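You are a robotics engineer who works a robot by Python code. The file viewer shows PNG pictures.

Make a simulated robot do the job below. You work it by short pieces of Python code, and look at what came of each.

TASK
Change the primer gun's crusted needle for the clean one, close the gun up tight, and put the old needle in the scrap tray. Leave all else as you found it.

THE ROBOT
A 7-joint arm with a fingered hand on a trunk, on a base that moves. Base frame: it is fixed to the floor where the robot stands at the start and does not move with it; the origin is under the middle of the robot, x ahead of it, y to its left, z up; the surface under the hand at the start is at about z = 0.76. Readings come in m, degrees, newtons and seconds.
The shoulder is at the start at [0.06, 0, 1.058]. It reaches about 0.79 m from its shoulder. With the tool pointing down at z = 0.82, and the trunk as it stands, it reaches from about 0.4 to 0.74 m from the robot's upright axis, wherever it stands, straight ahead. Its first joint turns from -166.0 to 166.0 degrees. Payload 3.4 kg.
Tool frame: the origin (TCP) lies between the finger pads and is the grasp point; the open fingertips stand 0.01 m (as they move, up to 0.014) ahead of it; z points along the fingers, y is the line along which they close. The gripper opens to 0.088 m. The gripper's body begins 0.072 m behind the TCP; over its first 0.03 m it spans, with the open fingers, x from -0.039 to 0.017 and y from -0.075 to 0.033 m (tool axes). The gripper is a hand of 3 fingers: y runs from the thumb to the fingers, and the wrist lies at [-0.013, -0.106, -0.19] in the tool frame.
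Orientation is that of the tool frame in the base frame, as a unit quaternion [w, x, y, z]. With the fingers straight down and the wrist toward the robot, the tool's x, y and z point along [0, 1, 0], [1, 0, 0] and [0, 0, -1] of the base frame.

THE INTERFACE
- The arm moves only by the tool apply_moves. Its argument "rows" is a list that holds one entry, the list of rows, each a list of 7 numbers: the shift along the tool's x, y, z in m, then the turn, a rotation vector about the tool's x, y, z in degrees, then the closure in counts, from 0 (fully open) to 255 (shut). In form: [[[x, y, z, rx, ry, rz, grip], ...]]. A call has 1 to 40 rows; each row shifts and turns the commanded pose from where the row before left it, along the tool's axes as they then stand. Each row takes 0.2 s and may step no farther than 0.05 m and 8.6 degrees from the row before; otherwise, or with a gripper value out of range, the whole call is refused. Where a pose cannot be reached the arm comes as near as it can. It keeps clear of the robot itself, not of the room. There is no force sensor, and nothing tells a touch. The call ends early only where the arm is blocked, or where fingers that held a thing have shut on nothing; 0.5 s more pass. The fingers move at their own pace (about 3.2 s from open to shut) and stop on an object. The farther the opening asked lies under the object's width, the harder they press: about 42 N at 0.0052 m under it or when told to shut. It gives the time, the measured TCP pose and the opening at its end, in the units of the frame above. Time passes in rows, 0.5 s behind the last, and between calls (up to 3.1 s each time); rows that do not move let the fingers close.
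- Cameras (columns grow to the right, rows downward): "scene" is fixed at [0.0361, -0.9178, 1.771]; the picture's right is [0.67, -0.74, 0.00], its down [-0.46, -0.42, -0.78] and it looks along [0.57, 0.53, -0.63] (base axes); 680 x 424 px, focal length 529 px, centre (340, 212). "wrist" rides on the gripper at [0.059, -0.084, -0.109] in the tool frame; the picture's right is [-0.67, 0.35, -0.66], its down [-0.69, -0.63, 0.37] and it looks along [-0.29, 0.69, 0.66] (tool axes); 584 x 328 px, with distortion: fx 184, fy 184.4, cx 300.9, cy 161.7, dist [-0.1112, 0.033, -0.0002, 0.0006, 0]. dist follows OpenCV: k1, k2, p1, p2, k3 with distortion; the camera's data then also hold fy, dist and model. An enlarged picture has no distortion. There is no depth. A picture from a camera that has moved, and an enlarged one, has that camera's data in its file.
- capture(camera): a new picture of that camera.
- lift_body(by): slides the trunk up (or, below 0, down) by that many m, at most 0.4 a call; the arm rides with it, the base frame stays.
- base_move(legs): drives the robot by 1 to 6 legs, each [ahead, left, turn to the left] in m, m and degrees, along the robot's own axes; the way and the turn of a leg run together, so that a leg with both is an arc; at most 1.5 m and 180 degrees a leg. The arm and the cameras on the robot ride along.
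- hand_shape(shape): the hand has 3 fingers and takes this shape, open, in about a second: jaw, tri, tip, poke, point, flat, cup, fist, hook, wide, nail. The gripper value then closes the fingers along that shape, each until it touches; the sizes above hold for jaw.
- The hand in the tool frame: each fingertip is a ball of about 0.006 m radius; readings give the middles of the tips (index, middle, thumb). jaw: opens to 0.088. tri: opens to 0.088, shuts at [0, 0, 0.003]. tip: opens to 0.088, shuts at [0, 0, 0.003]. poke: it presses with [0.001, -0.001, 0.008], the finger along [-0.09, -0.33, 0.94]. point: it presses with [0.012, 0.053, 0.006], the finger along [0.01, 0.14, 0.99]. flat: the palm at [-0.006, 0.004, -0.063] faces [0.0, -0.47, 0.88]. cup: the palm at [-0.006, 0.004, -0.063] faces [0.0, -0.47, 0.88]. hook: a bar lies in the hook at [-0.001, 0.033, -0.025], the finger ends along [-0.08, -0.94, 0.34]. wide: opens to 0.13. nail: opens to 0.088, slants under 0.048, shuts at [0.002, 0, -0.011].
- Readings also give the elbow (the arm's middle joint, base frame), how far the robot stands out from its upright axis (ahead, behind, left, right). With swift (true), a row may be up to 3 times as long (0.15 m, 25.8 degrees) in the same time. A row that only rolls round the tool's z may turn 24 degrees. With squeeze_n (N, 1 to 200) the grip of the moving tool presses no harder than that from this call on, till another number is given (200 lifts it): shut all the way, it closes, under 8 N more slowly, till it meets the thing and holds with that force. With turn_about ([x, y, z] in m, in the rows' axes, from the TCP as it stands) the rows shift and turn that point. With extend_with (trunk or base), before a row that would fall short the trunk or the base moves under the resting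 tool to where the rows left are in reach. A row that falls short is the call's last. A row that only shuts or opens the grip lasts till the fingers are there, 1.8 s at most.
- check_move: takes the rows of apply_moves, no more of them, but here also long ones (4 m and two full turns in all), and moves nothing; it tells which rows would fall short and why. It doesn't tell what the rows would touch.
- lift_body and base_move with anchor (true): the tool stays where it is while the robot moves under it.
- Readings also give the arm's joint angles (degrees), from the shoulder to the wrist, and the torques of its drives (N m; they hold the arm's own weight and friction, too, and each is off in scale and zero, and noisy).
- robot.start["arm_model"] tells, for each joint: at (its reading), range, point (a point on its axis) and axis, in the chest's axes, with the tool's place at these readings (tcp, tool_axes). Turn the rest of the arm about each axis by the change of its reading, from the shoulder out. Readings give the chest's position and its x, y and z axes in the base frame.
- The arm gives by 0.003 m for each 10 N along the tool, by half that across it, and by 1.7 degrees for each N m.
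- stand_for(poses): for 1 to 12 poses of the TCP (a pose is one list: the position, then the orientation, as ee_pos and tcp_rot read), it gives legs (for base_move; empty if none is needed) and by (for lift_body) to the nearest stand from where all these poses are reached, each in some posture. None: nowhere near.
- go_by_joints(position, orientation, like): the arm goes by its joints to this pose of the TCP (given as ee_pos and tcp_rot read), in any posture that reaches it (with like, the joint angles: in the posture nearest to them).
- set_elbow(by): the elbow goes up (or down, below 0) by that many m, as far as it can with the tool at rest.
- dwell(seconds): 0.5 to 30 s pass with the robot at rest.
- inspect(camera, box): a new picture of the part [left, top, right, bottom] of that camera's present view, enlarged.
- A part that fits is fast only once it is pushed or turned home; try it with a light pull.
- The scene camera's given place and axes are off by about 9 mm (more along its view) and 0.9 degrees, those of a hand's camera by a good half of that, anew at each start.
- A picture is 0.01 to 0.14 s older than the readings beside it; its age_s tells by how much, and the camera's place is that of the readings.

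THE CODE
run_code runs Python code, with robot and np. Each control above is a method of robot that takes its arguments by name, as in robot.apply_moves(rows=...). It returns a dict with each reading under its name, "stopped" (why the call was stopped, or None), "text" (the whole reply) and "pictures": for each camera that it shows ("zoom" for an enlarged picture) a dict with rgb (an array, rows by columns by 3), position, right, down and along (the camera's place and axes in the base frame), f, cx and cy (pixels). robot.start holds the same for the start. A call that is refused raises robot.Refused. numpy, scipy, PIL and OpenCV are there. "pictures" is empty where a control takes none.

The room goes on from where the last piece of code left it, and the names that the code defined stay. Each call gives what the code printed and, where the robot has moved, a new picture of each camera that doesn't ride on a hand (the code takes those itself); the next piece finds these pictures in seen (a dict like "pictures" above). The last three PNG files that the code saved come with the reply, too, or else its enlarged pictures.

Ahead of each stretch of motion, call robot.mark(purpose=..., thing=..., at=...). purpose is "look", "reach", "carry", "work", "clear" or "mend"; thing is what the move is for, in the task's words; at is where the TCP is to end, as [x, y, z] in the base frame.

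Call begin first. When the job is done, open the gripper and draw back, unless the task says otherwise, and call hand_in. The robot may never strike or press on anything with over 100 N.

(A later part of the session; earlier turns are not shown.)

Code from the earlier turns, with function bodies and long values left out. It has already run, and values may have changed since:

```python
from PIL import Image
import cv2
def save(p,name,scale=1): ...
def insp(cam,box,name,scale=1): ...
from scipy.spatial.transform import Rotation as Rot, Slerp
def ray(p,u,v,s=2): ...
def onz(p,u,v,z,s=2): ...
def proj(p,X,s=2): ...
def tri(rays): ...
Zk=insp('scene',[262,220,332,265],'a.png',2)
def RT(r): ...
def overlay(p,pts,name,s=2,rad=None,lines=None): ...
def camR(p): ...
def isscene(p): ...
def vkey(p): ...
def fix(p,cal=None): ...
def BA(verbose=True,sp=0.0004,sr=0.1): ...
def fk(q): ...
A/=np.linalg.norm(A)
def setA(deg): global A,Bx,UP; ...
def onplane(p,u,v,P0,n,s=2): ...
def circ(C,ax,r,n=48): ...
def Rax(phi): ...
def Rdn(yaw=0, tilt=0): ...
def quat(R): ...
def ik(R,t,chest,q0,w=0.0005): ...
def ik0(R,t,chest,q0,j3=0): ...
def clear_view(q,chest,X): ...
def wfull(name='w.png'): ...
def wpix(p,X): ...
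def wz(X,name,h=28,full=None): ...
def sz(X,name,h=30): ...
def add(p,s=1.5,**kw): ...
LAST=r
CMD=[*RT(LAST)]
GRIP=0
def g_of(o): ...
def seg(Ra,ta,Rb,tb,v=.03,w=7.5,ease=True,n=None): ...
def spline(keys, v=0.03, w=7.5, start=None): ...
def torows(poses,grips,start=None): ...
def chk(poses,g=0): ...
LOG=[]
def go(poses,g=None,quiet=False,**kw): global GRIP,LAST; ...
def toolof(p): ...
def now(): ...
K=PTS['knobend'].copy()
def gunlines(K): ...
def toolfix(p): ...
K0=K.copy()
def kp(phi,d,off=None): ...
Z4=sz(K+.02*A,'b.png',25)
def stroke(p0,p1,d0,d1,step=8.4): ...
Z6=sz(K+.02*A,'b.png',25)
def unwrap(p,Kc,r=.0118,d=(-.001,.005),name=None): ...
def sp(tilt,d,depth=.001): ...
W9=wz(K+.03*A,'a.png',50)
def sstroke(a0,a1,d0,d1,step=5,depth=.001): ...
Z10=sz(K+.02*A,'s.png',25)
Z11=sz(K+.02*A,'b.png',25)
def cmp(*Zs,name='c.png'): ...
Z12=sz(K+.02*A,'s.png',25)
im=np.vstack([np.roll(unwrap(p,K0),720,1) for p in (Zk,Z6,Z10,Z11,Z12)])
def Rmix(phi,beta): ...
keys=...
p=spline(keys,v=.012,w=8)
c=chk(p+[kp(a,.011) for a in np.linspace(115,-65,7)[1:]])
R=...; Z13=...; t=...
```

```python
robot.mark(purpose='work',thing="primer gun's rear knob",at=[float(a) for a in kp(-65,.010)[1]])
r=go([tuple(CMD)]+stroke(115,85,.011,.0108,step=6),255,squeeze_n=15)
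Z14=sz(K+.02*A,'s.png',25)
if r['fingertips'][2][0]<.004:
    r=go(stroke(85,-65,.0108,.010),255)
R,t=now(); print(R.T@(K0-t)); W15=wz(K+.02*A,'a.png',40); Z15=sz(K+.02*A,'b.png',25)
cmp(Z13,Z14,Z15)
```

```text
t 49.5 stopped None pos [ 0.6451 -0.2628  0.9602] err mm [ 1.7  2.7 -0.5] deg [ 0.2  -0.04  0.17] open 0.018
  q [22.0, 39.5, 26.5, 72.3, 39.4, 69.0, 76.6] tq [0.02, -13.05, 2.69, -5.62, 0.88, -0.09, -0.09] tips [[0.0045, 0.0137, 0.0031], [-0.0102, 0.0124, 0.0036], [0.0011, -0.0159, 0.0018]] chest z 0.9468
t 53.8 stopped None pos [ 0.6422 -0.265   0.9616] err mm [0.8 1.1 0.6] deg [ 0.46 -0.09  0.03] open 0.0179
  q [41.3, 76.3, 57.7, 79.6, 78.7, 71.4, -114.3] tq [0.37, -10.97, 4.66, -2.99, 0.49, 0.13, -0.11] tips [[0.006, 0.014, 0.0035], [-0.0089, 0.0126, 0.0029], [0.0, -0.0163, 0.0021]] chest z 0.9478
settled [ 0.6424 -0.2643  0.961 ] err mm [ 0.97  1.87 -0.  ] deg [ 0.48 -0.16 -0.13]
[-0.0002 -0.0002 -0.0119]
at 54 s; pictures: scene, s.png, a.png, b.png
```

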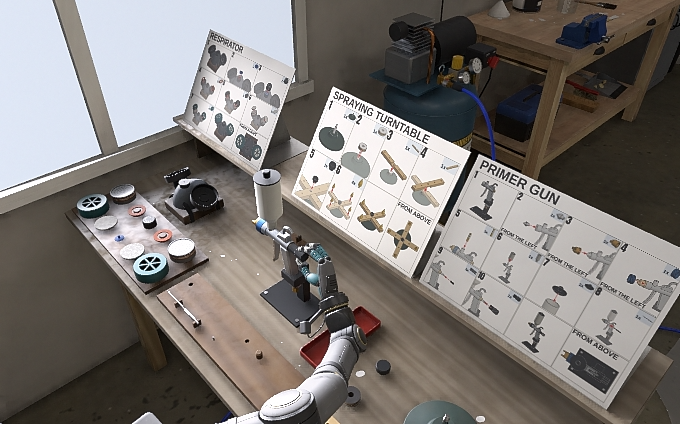

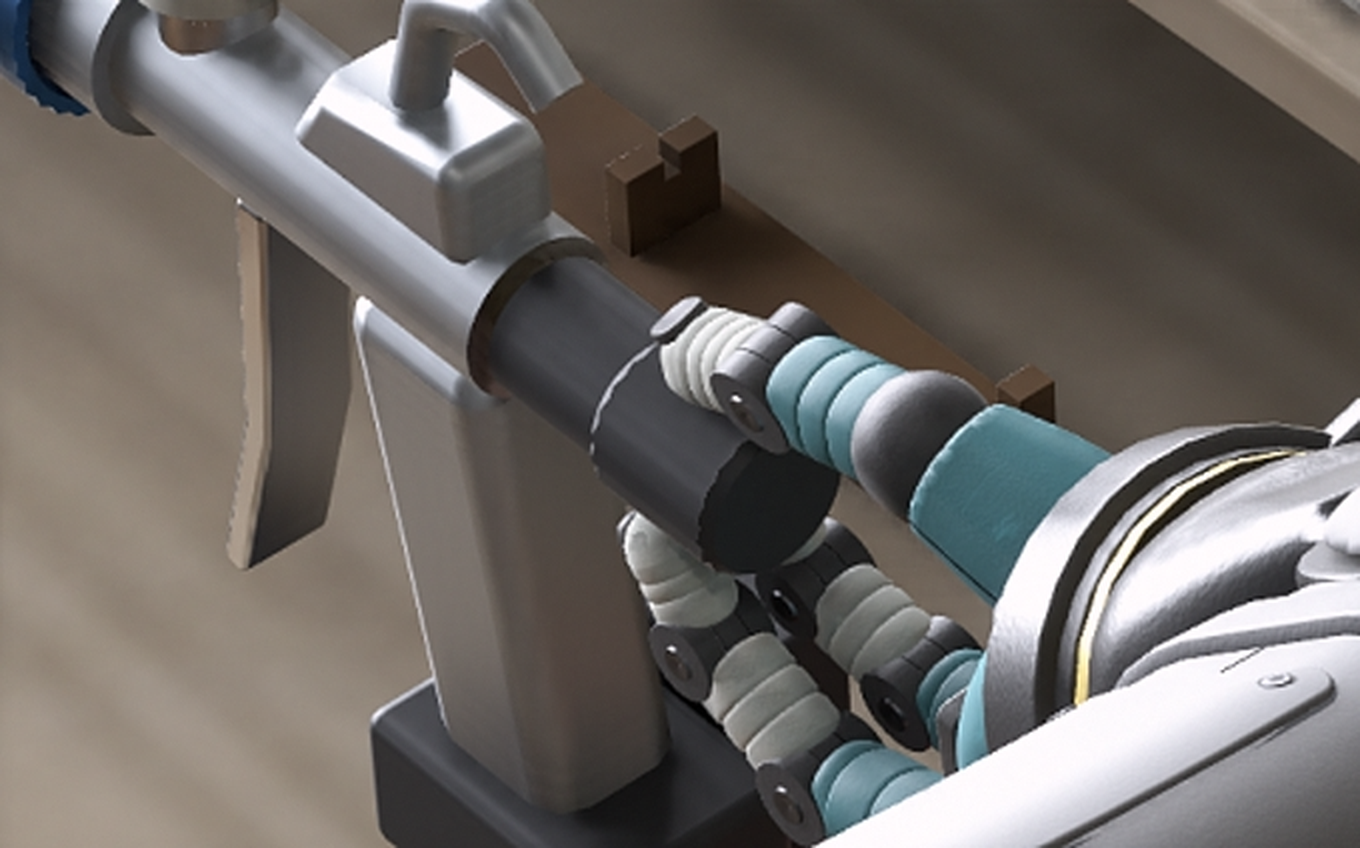

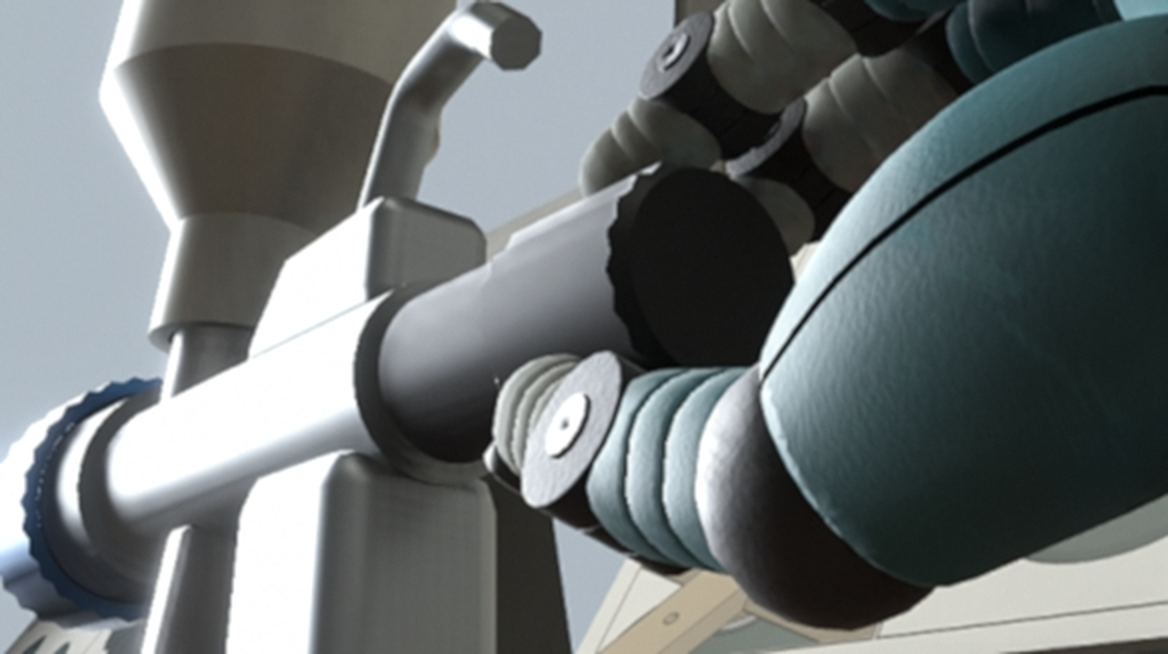

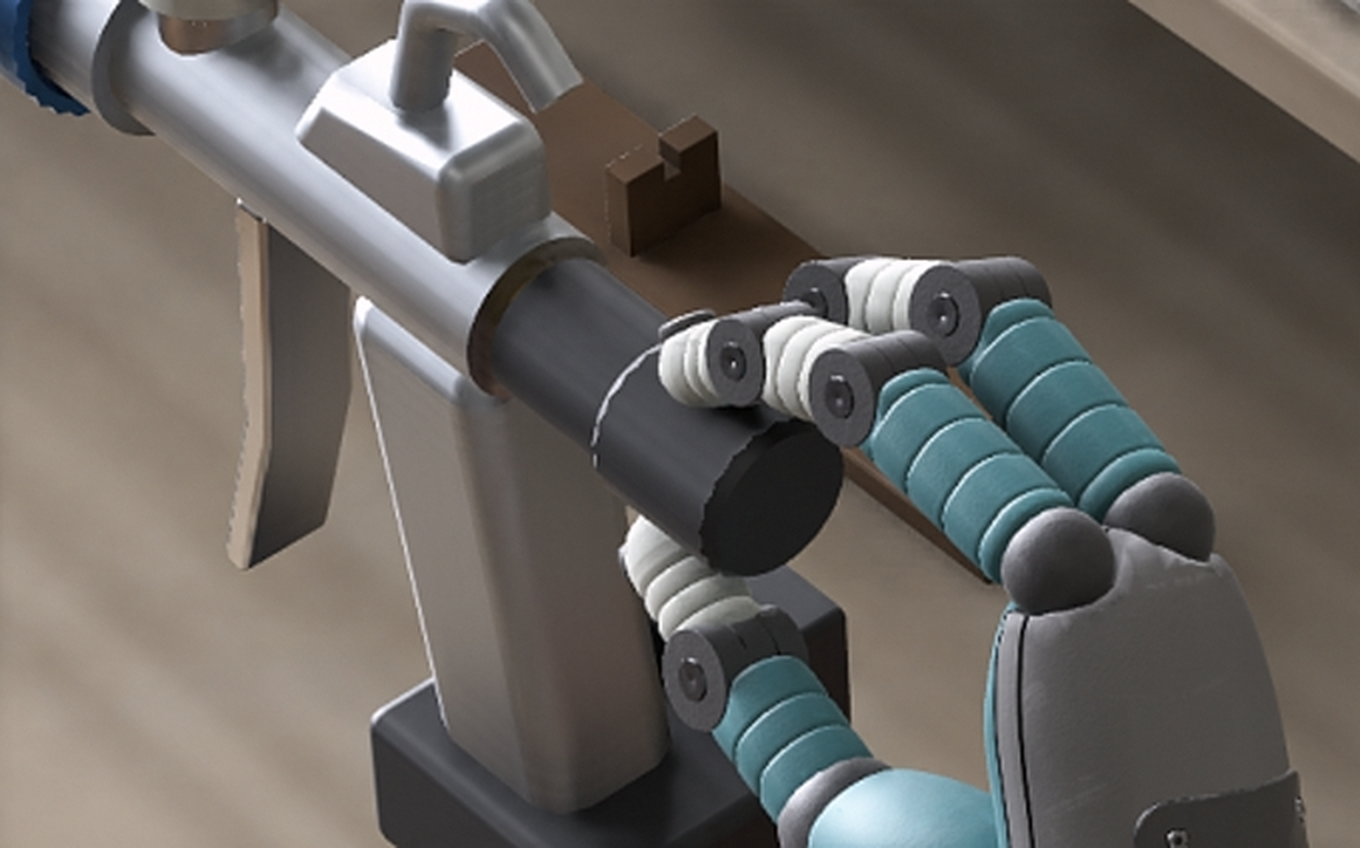

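```python
from scipy.ndimage import gaussian_filter1d
def knob_out(p,th=(-100,-35),rng=(-.012,.003)):
    q=fix(p); T=np.radians(np.linspace(*th,60)); ds=np.arange(rng[0],rng[1],.00002)
    X=K0+(.002+ds[:,None,None])*A+.0118*(np.cos(T)[None,:,None]*UP+np.sin(T)[None,:,None]*Bx)
    uv=proj(q,X.reshape(-1,3),1).reshape(len(ds),len(T),2).astype(np.float32)-.5
    g=cv2.remap(p['rgb'].mean(2).astype(np.float32),uv[...,0],uv[...,1],cv2.INTER_LINEAR).mean(1)
    d=gaussian_filter1d(g,8,order=1); return round(-ds[np.argmax(d)]*1e3,2)
print([knob_out(z) for z in (Zk,Z4,Z6,Z11,Z12,Z13,Z14,Z15)])
r=go([kp(-65,.007)],255)
Z16=sz(K+.02*A,'b.png',25); print(knob_out(Z16))
```

```text
[np.float64(-0.34), np.float64(-0.36), np.float64(-0.32), np.float64(-0.3), np.float64(-0.22), np.float64(-0.1), np.float64(-0.1), np.float64(0.44)]
t 54.3 stopped None pos [ 0.6411 -0.2637  0.9597] err mm [-0.1  5.4 -1.3] deg [ 0.44 -0.01 -0.05] open 0.0171
  q [41.5, 76.2, 57.7, 79.8, 78.7, 71.4, -114.3] tq [2.58, -11.63, 4.01, -2.78, 0.43, 0.48, 0.01] tips [[0.0058, 0.013, 0.0029], [-0.0089, 0.0126, 0.0029], [0.0, -0.0163, 0.0021]] chest z 0.9478
0.44
at 54 s; pictures: scene, b.png
```

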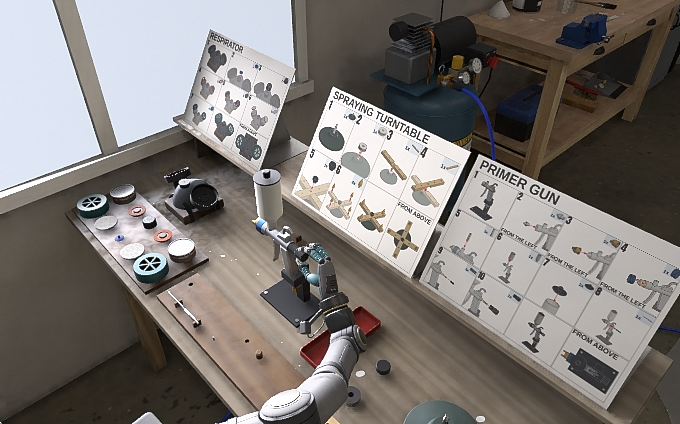

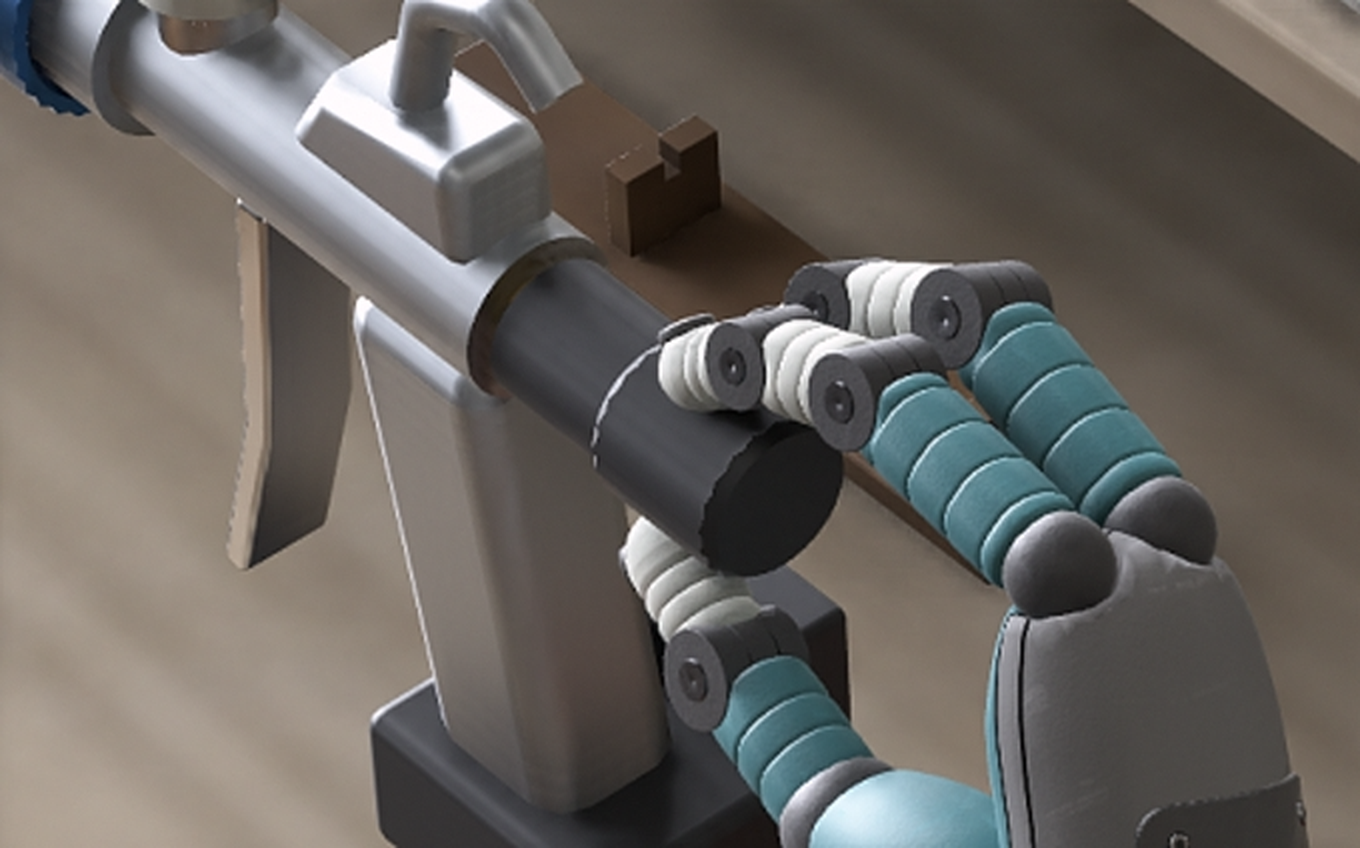

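```python
CMD[1]=CMD[1]+np.array([.0004,.0008,-.0004])
def rollback(p0,p1,step=15):
    n=int(np.ceil(abs(p1-p0)/step))+1; w=np.ones(n); w[0]=w[-1]=.5; s=np.cumsum(w)/w.sum()
    return [(Rax(p0+(p1-p0)*a),CMD[1].copy()) for a in s]
def unscrew(out):
    d=.011-out
    p=[tuple(CMD)]+rollback(-65,115); p[-1]=kp(115,d)
    s=stroke(115,-65,d,d-.0007); n=len(s)
    s=[(R,t-A*.003*max(0,(i-(n-7))/6)) for i,(R,t) in enumerate(s)]
    return go(p+[p[-1]]+s,[g_of(.038)]*len(p)+[255]*(1+n))
NST=1; outs=[.44]
r=unscrew((outs[-1]+.34)/1e3); NST+=1
Z=sz(K+.02*A,'b.png',25); outs.append(knob_out(Z)); print(outs); W=wz(K+.02*A,'a.png',40)
```

```text
t 64.5 stopped None pos [ 0.6413 -0.2642  0.96  ] err mm [ 0.1  5.4 -1. ] deg [ 0.31  0.33 -0.34] open 0.017
  q [43.1, 77.9, 60.5, 80.4, 76.1, 68.9, -113.9] tq [2.98, -11.42, 4.94, -4.61, 1.29, 0.29, -0.12] tips [[0.0054, 0.0143, 0.0031], [-0.0089, 0.0126, 0.0029], [0.0018, -0.0168, 0.0019]] chest z 0.9466
[0.44, np.float64(0.86)]
at 65 s; pictures: scene, b.png, a.png
```

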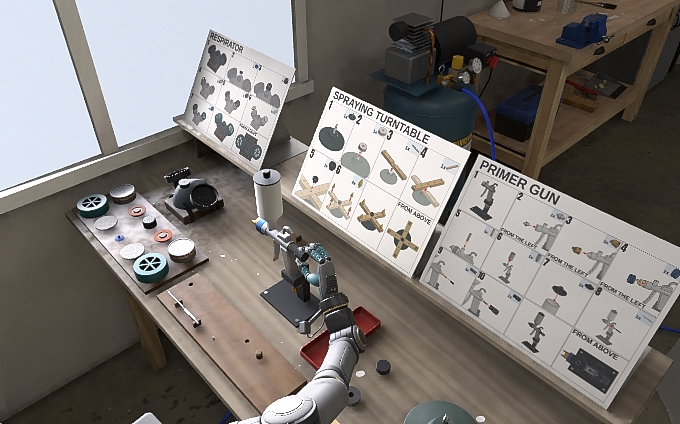

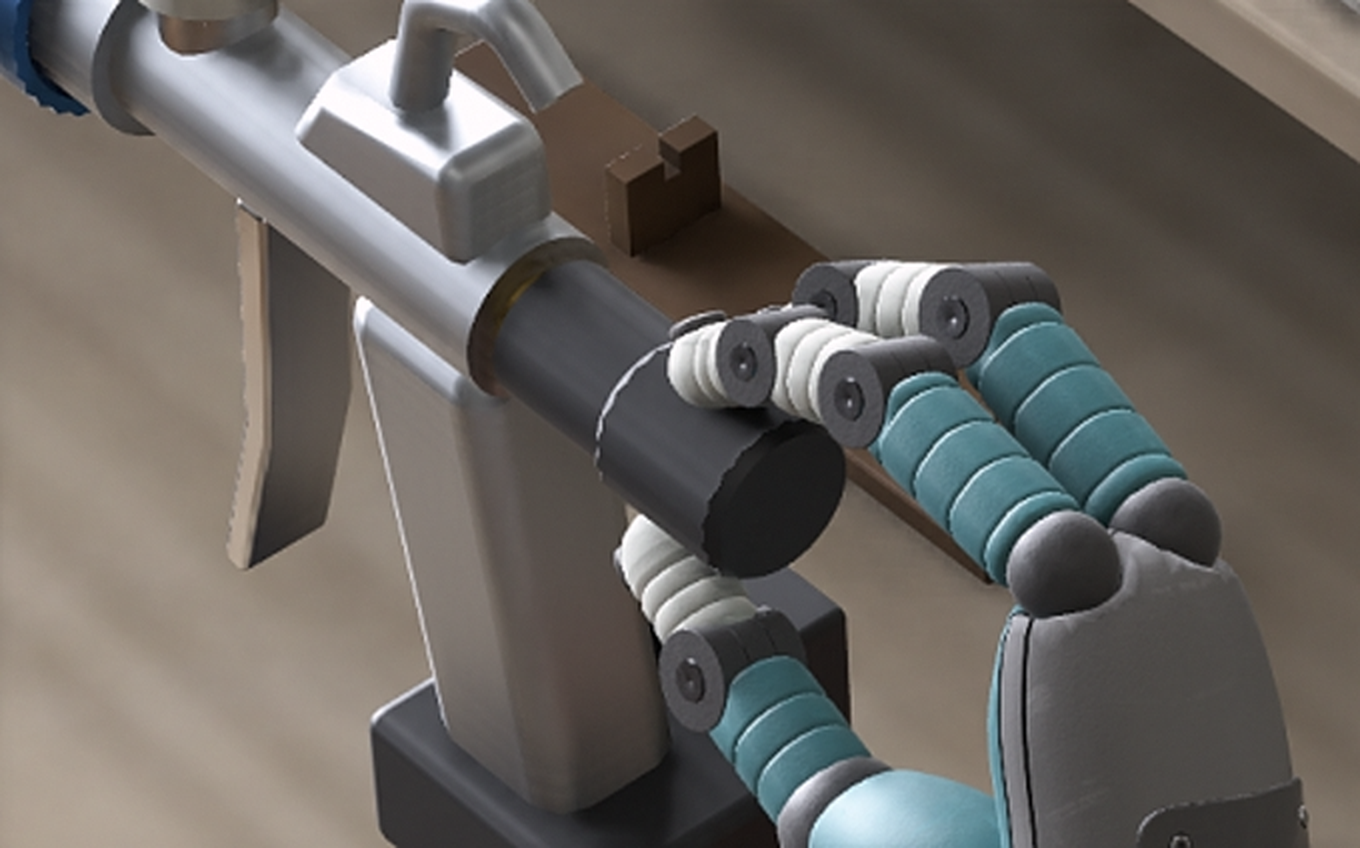

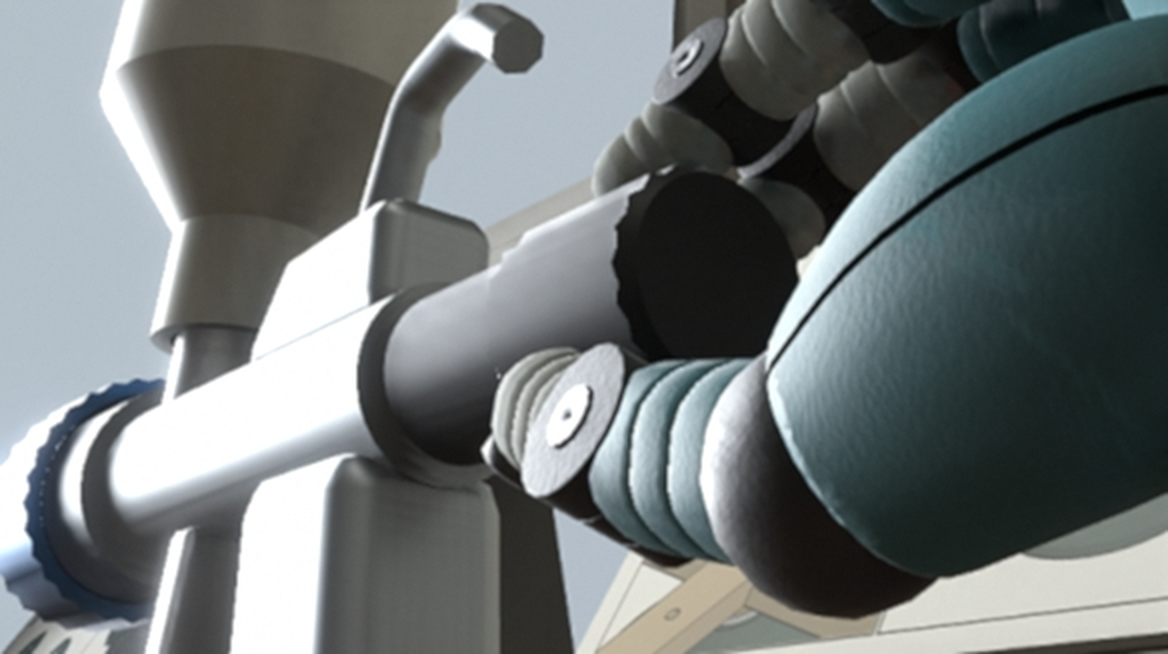

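```python
for i in range(3):
    r=unscrew((outs[-1]+.34)/1e3); NST+=1
    Z=sz(K+.02*A,'b.png',25); outs.append(knob_out(Z)); print(NST,outs,r['elbow'])
    e=(np.array(r['ee_pos'])-CMD[1])@A
    if r['stopped'] or not(.2<outs[-1]-outs[-2]<.8) or e<.0025 or r['fingertips'][2][0]>.005 or r['elbow'][2]<.9: break
W=wz(K+.02*A,'a.png',40)
```

```text
t 74.9 stopped None pos [ 0.6409 -0.2634  0.96  ] err mm [-0.2  6.6 -1. ] deg [ 0.16  0.1  -0.23] open 0.0171
  q [44.3, 80.5, 63.8, 80.1, 72.1, 66.6, -113.0] tq [3.39, -11.57, 4.8, -3.53, 0.95, -0.08, -0.1] tips [[0.0065, 0.0128, 0.0034], [-0.0097, 0.0143, 0.0028], [0.0018, -0.0168, 0.0019]] chest z 0.947
3 [0.44, np.float64(0.86), np.float64(1.4)] [0.3276, -0.5666, 0.9715]
t 85.4 stopped None pos [ 0.6402 -0.2644  0.9612] err mm [-0.9  6.2  0.2] deg [ 0.16 -0.    0.18] open 0.0164
  q [45.4, 83.4, 67.0, 79.8, 67.9, 64.5, -111.7] tq [3.02, -10.8, 5.13, -5.06, 1.33, -0.61, -0.22] tips [[0.0065, 0.0128, 0.0034], [-0.0087, 0.014, 0.0036], [-0.0001, -0.0141, 0.003]] chest z 0.948
4 [0.44, np.float64(0.86), np.float64(1.4), np.float64(1.86)] [0.3269, -0.5741, 0.964]
t 95.9 stopped None pos [ 0.6416 -0.2648  0.9618] err mm [0.6 6.2 0.8] deg [ 0.16 -0.14 -0.16] open 0.0164
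  q [46.5, 85.7, 70.0, 79.9, 64.6, 62.2, -110.9] tq [2.91, -10.33, 4.8, -4.12, 0.93, -0.67, -0.21] tips [[0.0062, 0.0123, 0.0031], [-0.009, 0.0139, 0.004], [0.0011, -0.016, 0.0014]] chest z 0.9472
5 [0.44, np.float64(0.86), np.float64(1.4), np.float64(1.86), np.float64(2.44)] [0.324, -0.5785, 0.9551]
at 96 s; pictures: scene, b.png, a.png
```

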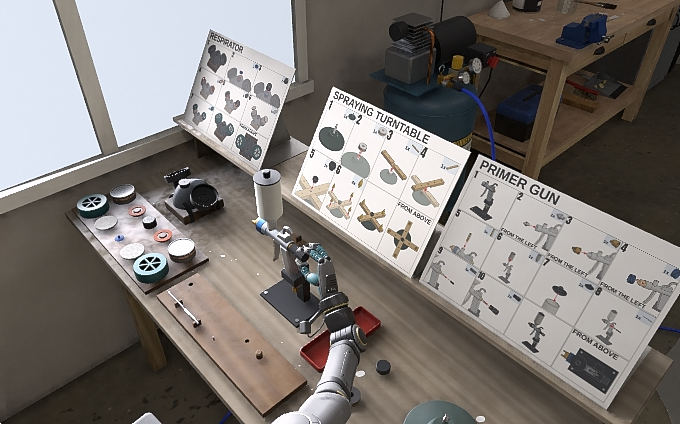

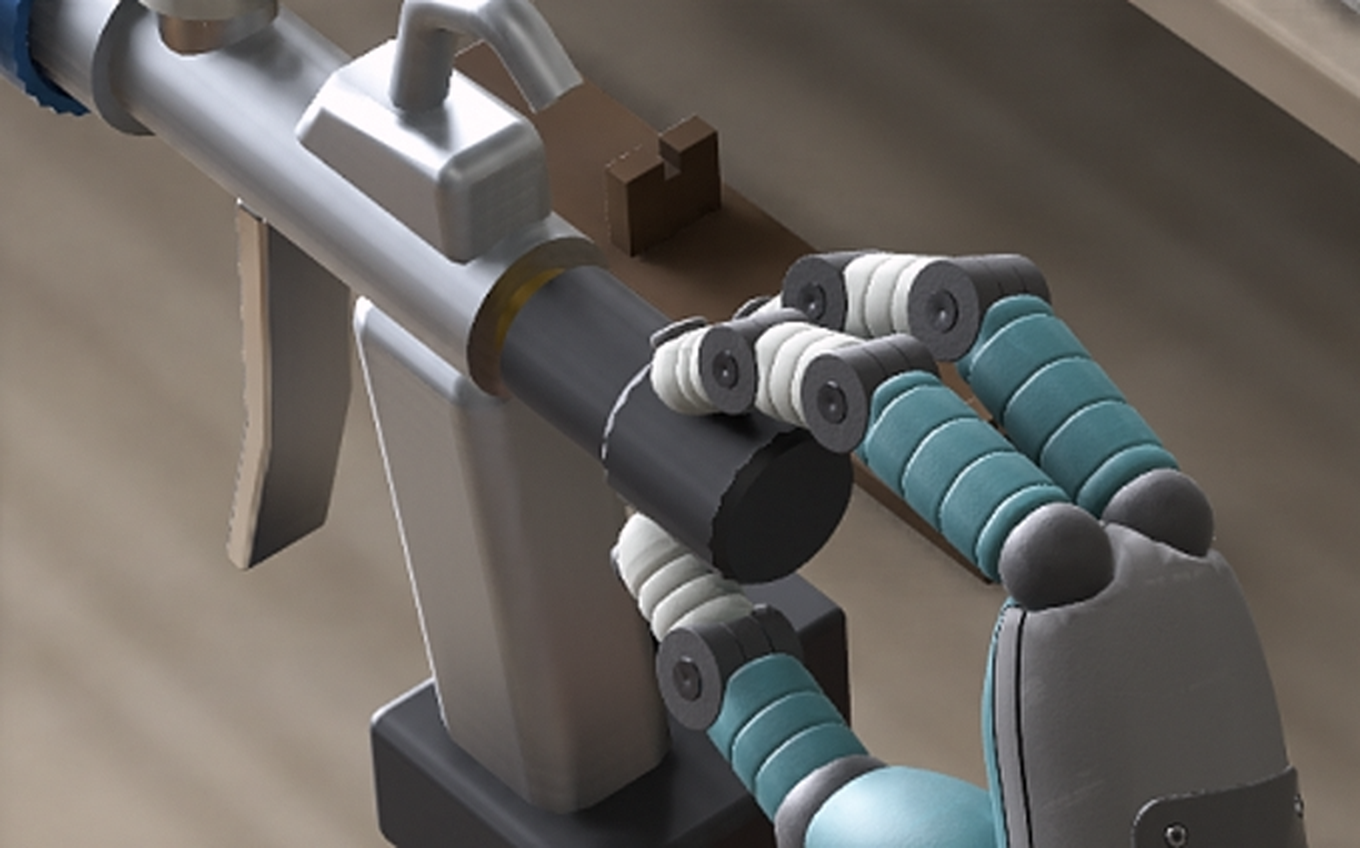

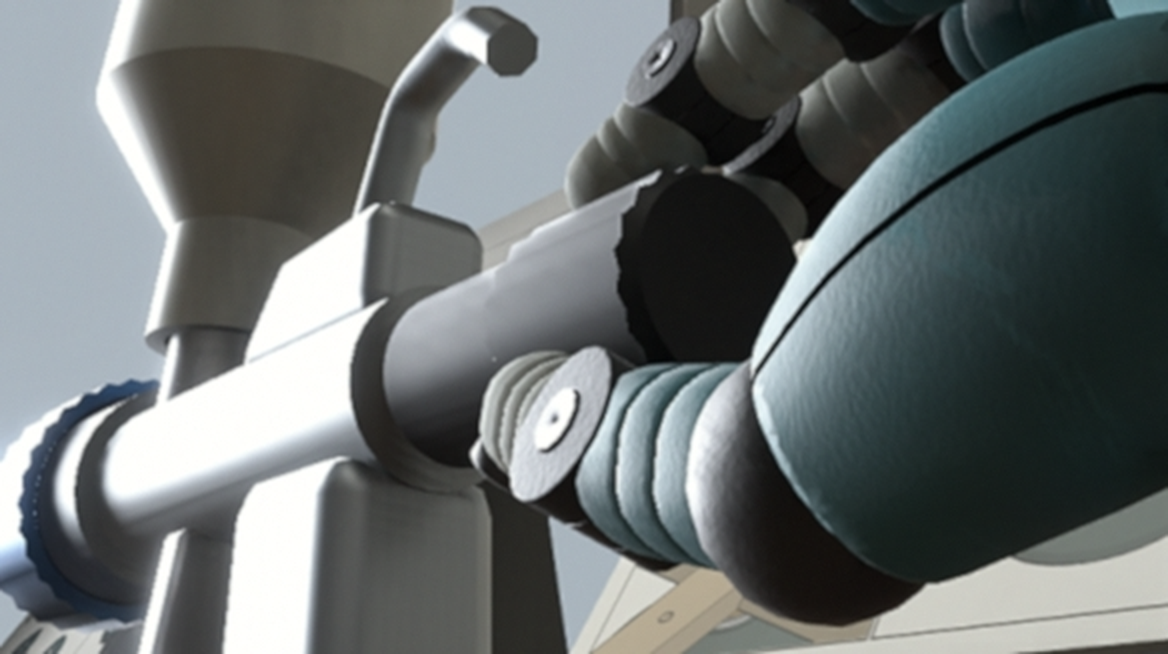

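```python
def unscrew2(out,sync=True):
    d=.011-out
    p=[tuple(CMD)]+rollback(-65,115); p[-1]=kp(115,d)
    r=go(p,g_of(.038)); R,t=now()
    e=((t+np.array(r['ee_pos']))/2-CMD[1]); print('free err',e*1e3)
    if sync and np.linalg.norm(e)>.002:
        CMD[1]=CMD[1]+e*.8; d=(CMD[1]-K0)@A
    s=stroke(115,-65,d,d-.0005); n=len(s)
    s=[(R,t-A*.003*max(0,(i-(n-7))/6)) for i,(R,t) in enumerate(s)]
    return go([tuple(CMD)]+s,255)
r=unscrew2((outs[-1]+.34)/1e3+.002); NST+=1
Z=sz(K+.02*A,'b.png',25); outs.append(knob_out(Z)); print(NST,outs,r['elbow'])
```

```text
t 100.3 stopped None pos [ 0.6463 -0.2658  0.9591] err mm [ 3.4  4.3 -1.1] deg [ 0.12  0.1  -0.39] open 0.0375
  q [15.1, 56.6, 24.9, 43.1, 35.2, 95.2, 109.0] tq [-0.14, -13.24, 2.25, -4.95, 0.56, 0.2, -0.03] tips [[0.0052, 0.0247, 0.0038], [-0.009, 0.0245, 0.0035], [-0.0001, -0.0259, 0.0031]] chest z 0.9469
settled [ 0.6459 -0.2672  0.9603] err mm [3.   2.83 0.14] deg [ 0.22  0.04 -0.35]
free err [ 3.1764  3.547  -0.4686]
t 106.7 stopped None pos [ 0.6384 -0.2655  0.9627] err mm [-2.7  4.9  1.7] deg [0.26 0.09 0.24] open 0.0153
  q [47.1, 86.2, 70.5, 80.3, 63.6, 62.1, -110.3] tq [2.87, -9.85, 3.97, -4.02, 0.73, -0.78, -0.24] tips [[0.0053, 0.0118, 0.0039], [-0.0096, 0.0138, 0.0043], [0.0001, -0.0157, 0.0021]] chest z 0.948
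6 [0.44, np.float64(0.86), np.float64(1.4), np.float64(1.86), np.float64(2.44), np.float64(2.9)] [0.3244, -0.5789, 0.954]
at 107 s; pictures: scene, b.png
```

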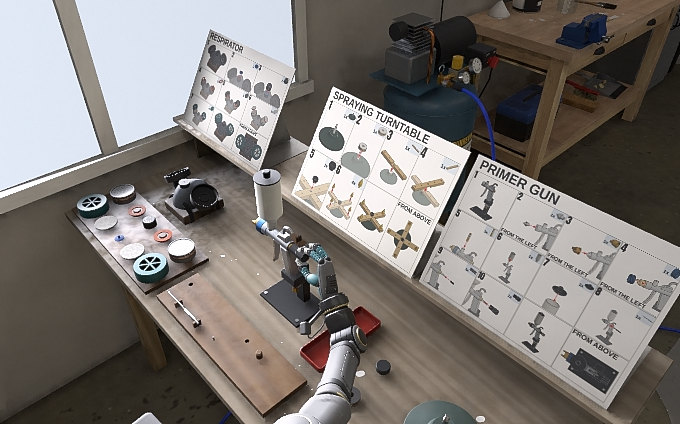

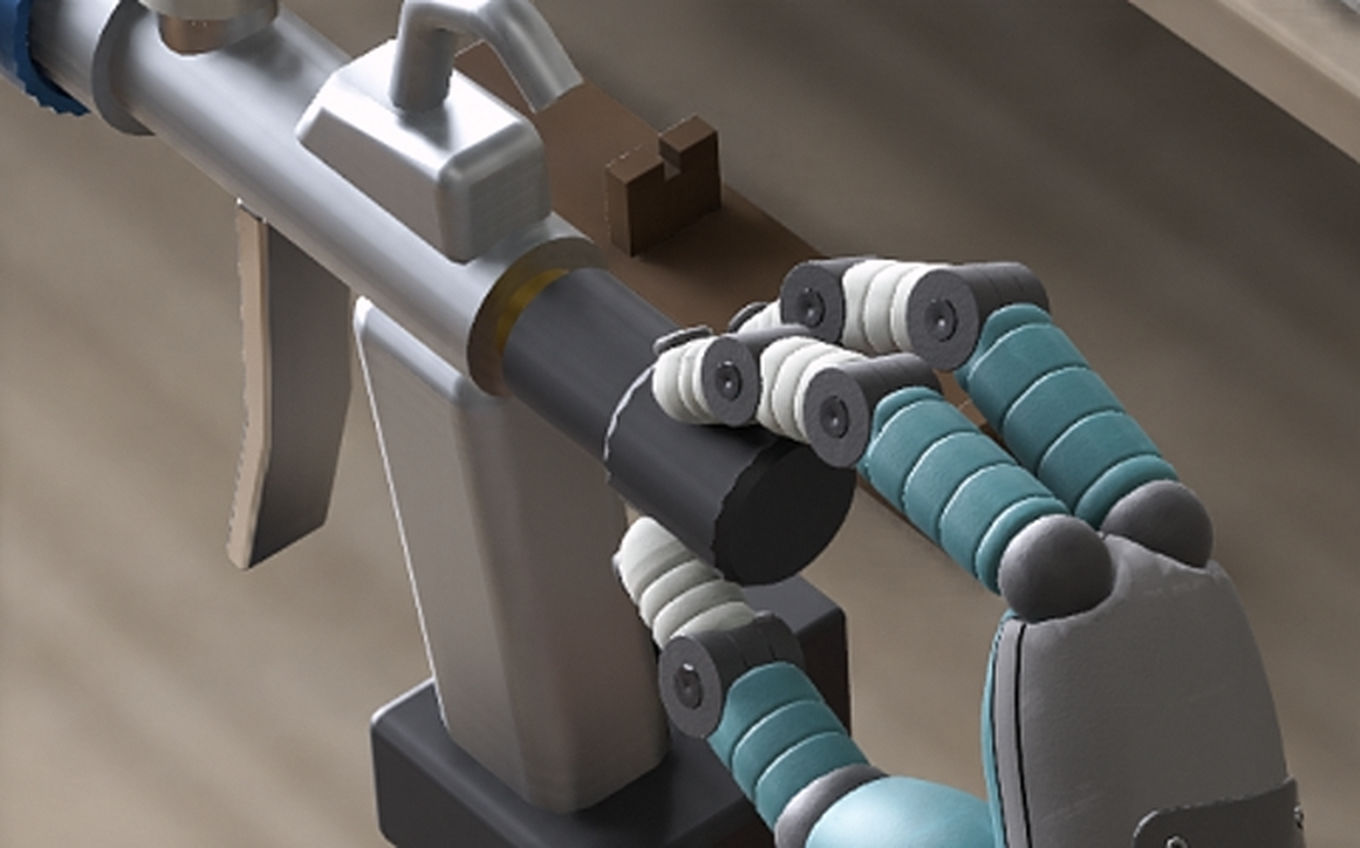

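```python
def torows(poses,grips,start=None,ret=False):
    R,t=start or CMD; rows=[]
    if np.isscalar(grips): grips=[grips]*len(poses)
    prev=None
    for (R2,t2),g in zip(poses,grips):
        dt=np.round(R.T@(t2-t),4); dr=np.round(Rot.from_matrix(R.T@R2).as_rotvec(degrees=True),2)
        if prev is not None and np.allclose(prev[1],t2,atol=1e-9,rtol=0):
            dt=dt*0
            if np.allclose(prev[0][:,2],R2[:,2],atol=1e-9): dr[:2]=0
            if np.allclose(prev[0],R2,atol=1e-9): dr[:]=0
        rows.append([float(a)+0. for a in (*dt,*dr,round(g,1))]); t=t+R@dt; R=R@Rot.from_rotvec(dr,degrees=True).as_matrix(); prev=(R2,t2)
    return (rows,(R,t)) if ret else rows
def go(poses,g=None,quiet=False,**kw):
    global LAST,GRIP
    g=GRIP if g is None else g
    rows,end=torows(poses,g,ret=True)
    r=robot.apply_moves(rows=[rows],**kw); LAST=r
    GRIP=g if np.isscalar(g) else g[-1]
    CMD[0],CMD[1]=end
    R,t=RT(r); LOG.append((CMD[0].copy(),CMD[1].copy(),r,rows))
    if not quiet:
        print('t',r['t'],'stopped',r['stopped'],'pos',t,'err mm',np.round((t-CMD[1])*1e3,1),'deg',np.round(Rot.from_matrix(R@CMD[0].T).as_rotvec(degrees=True),2),'open',r['opening'])
        print('  q',r['joint angles'],'tq',r['joint torques'],'tips',r['fingertips'],'chest z',r['chest position'][2])
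    if r['stopped']: print(r['text'])
    return r
OFFK=np.array([-.0015,0,0])
def unscrew2(out):
    d=.010-out
    p=[tuple(CMD)]+rollback(-65,115); p[-1]=kp(115,d)
    r=go(p,g_of(.038),quiet=True); R,t=now()
    e=((t+np.array(r['ee_pos']))/2-CMD[1]); print('free err',e*1e3)
    CMD[1]=CMD[1]+e*.4; d=(CMD[1]-K0)@A
    s=stroke(115,-65,d,d-.0005); n=len(s)
    s=[(R,t-A*.003*max(0,(i-(n-7))/6)) for i,(R,t) in enumerate(s)]
    return go([tuple(CMD)]+s,255)
for i in range(2):
    r=unscrew2((outs[-1]+.34)/1e3+(.001 if i==0 else 0)); NST+=1
    Z=sz(K+.02*A,'b.png',25); outs.append(float(knob_out(Z))); print(NST,outs[-2:],r['elbow'])
    e=(np.array(r['ee_pos'])-CMD[1])@A
    if r['stopped'] or not(.2<outs[-1]-outs[-2]<.8) or e<.002 or r['fingertips'][2][0]>.005 or r['elbow'][2]<.9: break
W=wz(K+.02*A,'a.png',40)
```

```text
settled [ 0.6445 -0.2694  0.9591] err mm [ 1.1   1.15 -0.84] deg [ 0.1   0.32 -0.29]
free err [ 1.4576  1.1561 -0.6618]
t 117.3 stopped None pos [ 0.6398 -0.2686  0.9615] err mm [-0.6  4.7  0.3] deg [ 0.23  0.35 -0.33] open 0.0156
  q [47.8, 86.6, 71.1, 80.7, 63.2, 61.4, -110.3] tq [2.82, -10.45, 5.12, -3.23, 0.77, -0.03, -0.12] tips [[0.0047, 0.0122, 0.0032], [-0.0092, 0.014, 0.0042], [0.0006, -0.0163, 0.0029]] chest z 0.9476
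7 [np.float64(2.9), 3.42] [0.3231, -0.5827, 0.9526]
settled [ 0.6436 -0.2683  0.9593] err mm [ 0.24  1.74 -0.61] deg [-0.07  0.26 -0.04]
free err [ 0.7774  1.6452 -0.5147]
t 127.8 stopped None pos [ 0.6403 -0.2729  0.9605] err mm [-0.2 -0.3 -0.7] deg [ 0.16  0.1  -0.23] open 0.0162
  q [48.6, 89.0, 73.6, 80.2, 59.2, 60.0, -108.7] tq [-0.62, -10.97, 6.19, -0.4, 0.23, 0.56, 0.01] tips [[0.0037, 0.013, 0.0032], [-0.0108, 0.0152, 0.0024], [-0.0021, -0.0158, 0.0019]] chest z 0.9486
8 [3.42, 9.94] [0.316, -0.5858, 0.9412]
at 128 s; pictures: scene, b.png, a.png
```

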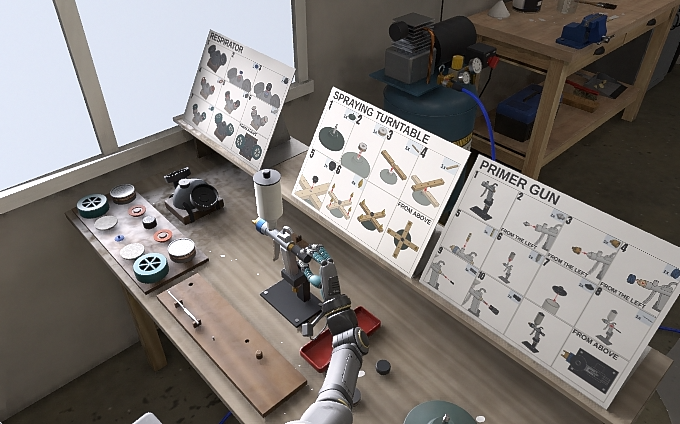

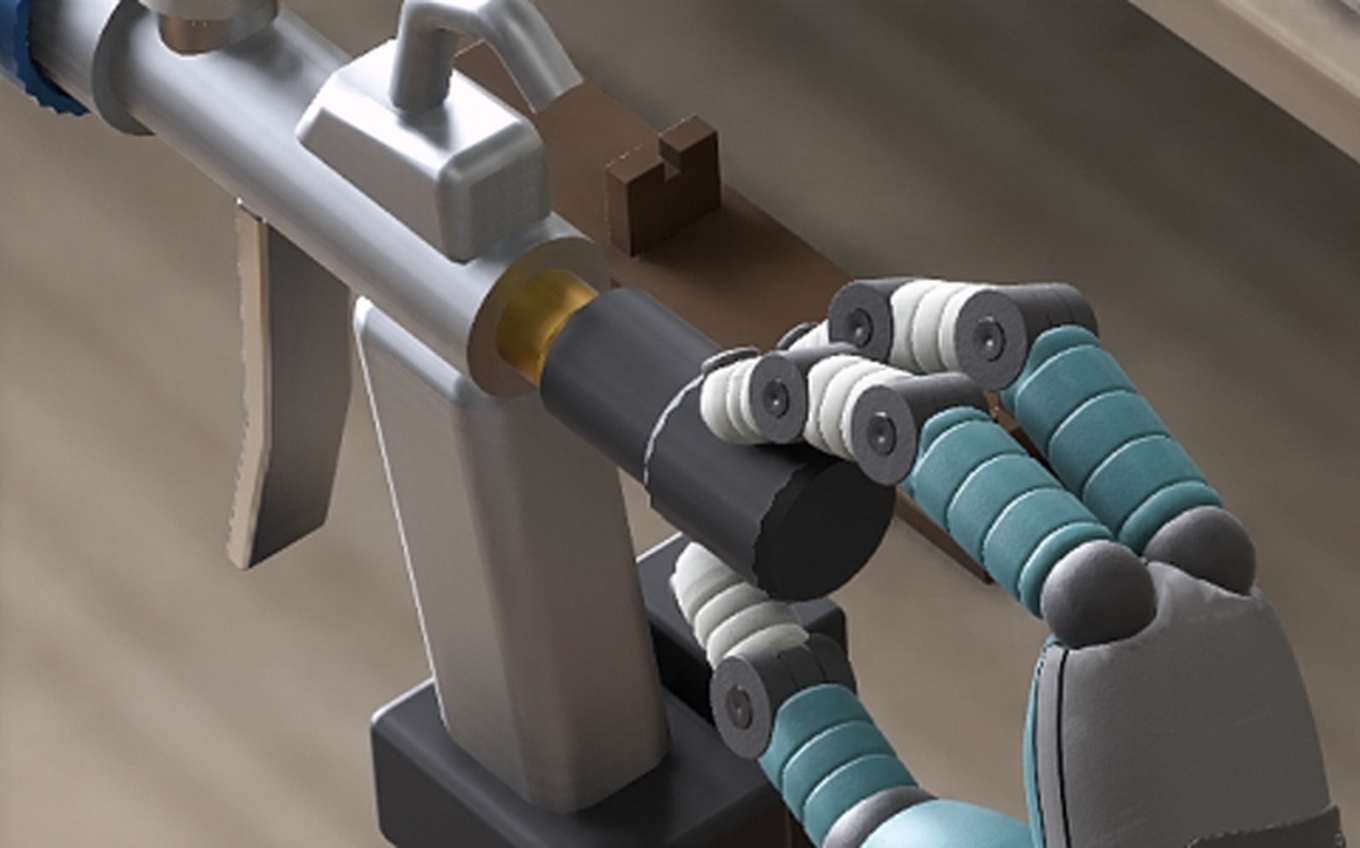

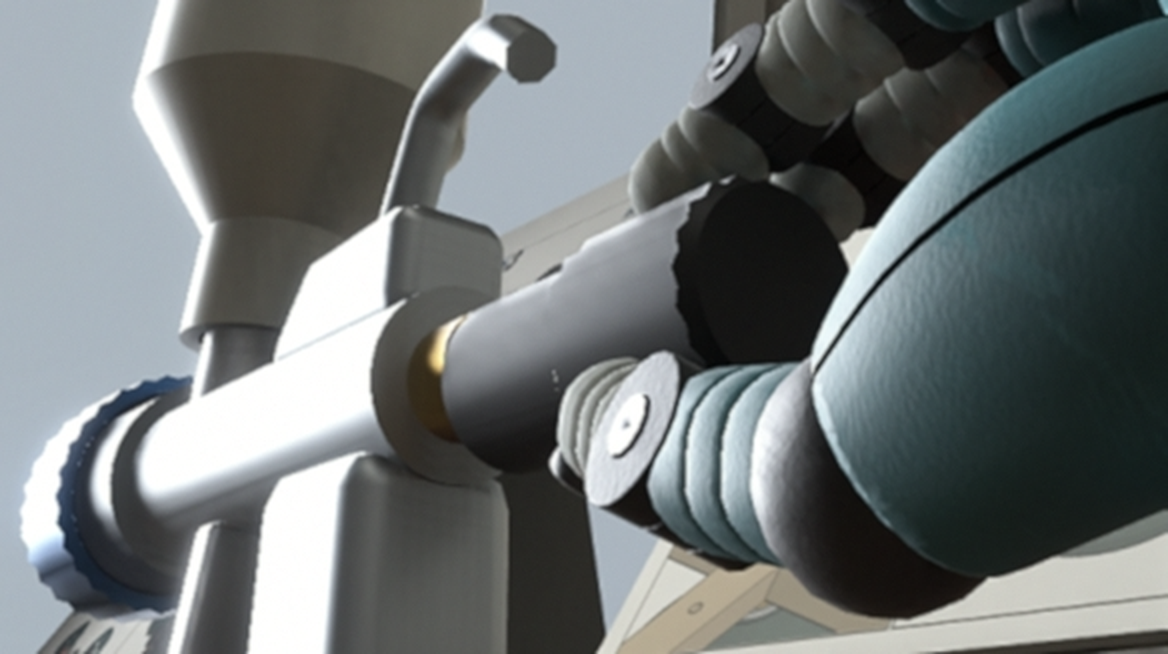

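```python
Zfree,Wfree=Z,W; CMDfree=(CMD[0].copy(),CMD[1].copy())
def knoblines(Ke,ax): return [circ(Ke,ax,.0105),circ(Ke+.002*ax,ax,.012),circ(Ke+.0235*ax,ax,.012),circ(Ke+.0485*ax,ax,.010)]
def bodylines(): return [circ(K0+.05*A,A,.012),circ(K0+.05*A,A,.0072),circ(K0+.039*A,A,.0072),circ(K0+.13*A,A,.015)]
L=knoblines(K0-.0103*A,A)+bodylines()
overlay(fix(Z),[],'b.png',lines=L); overlay(fix(W),[],'a.png',lines=L); overlay(fix(W9),[],'c.png',lines=knoblines(K0,A)+bodylines())
```

```text
at 128 s; pictures: b.png, a.png, c.png
```

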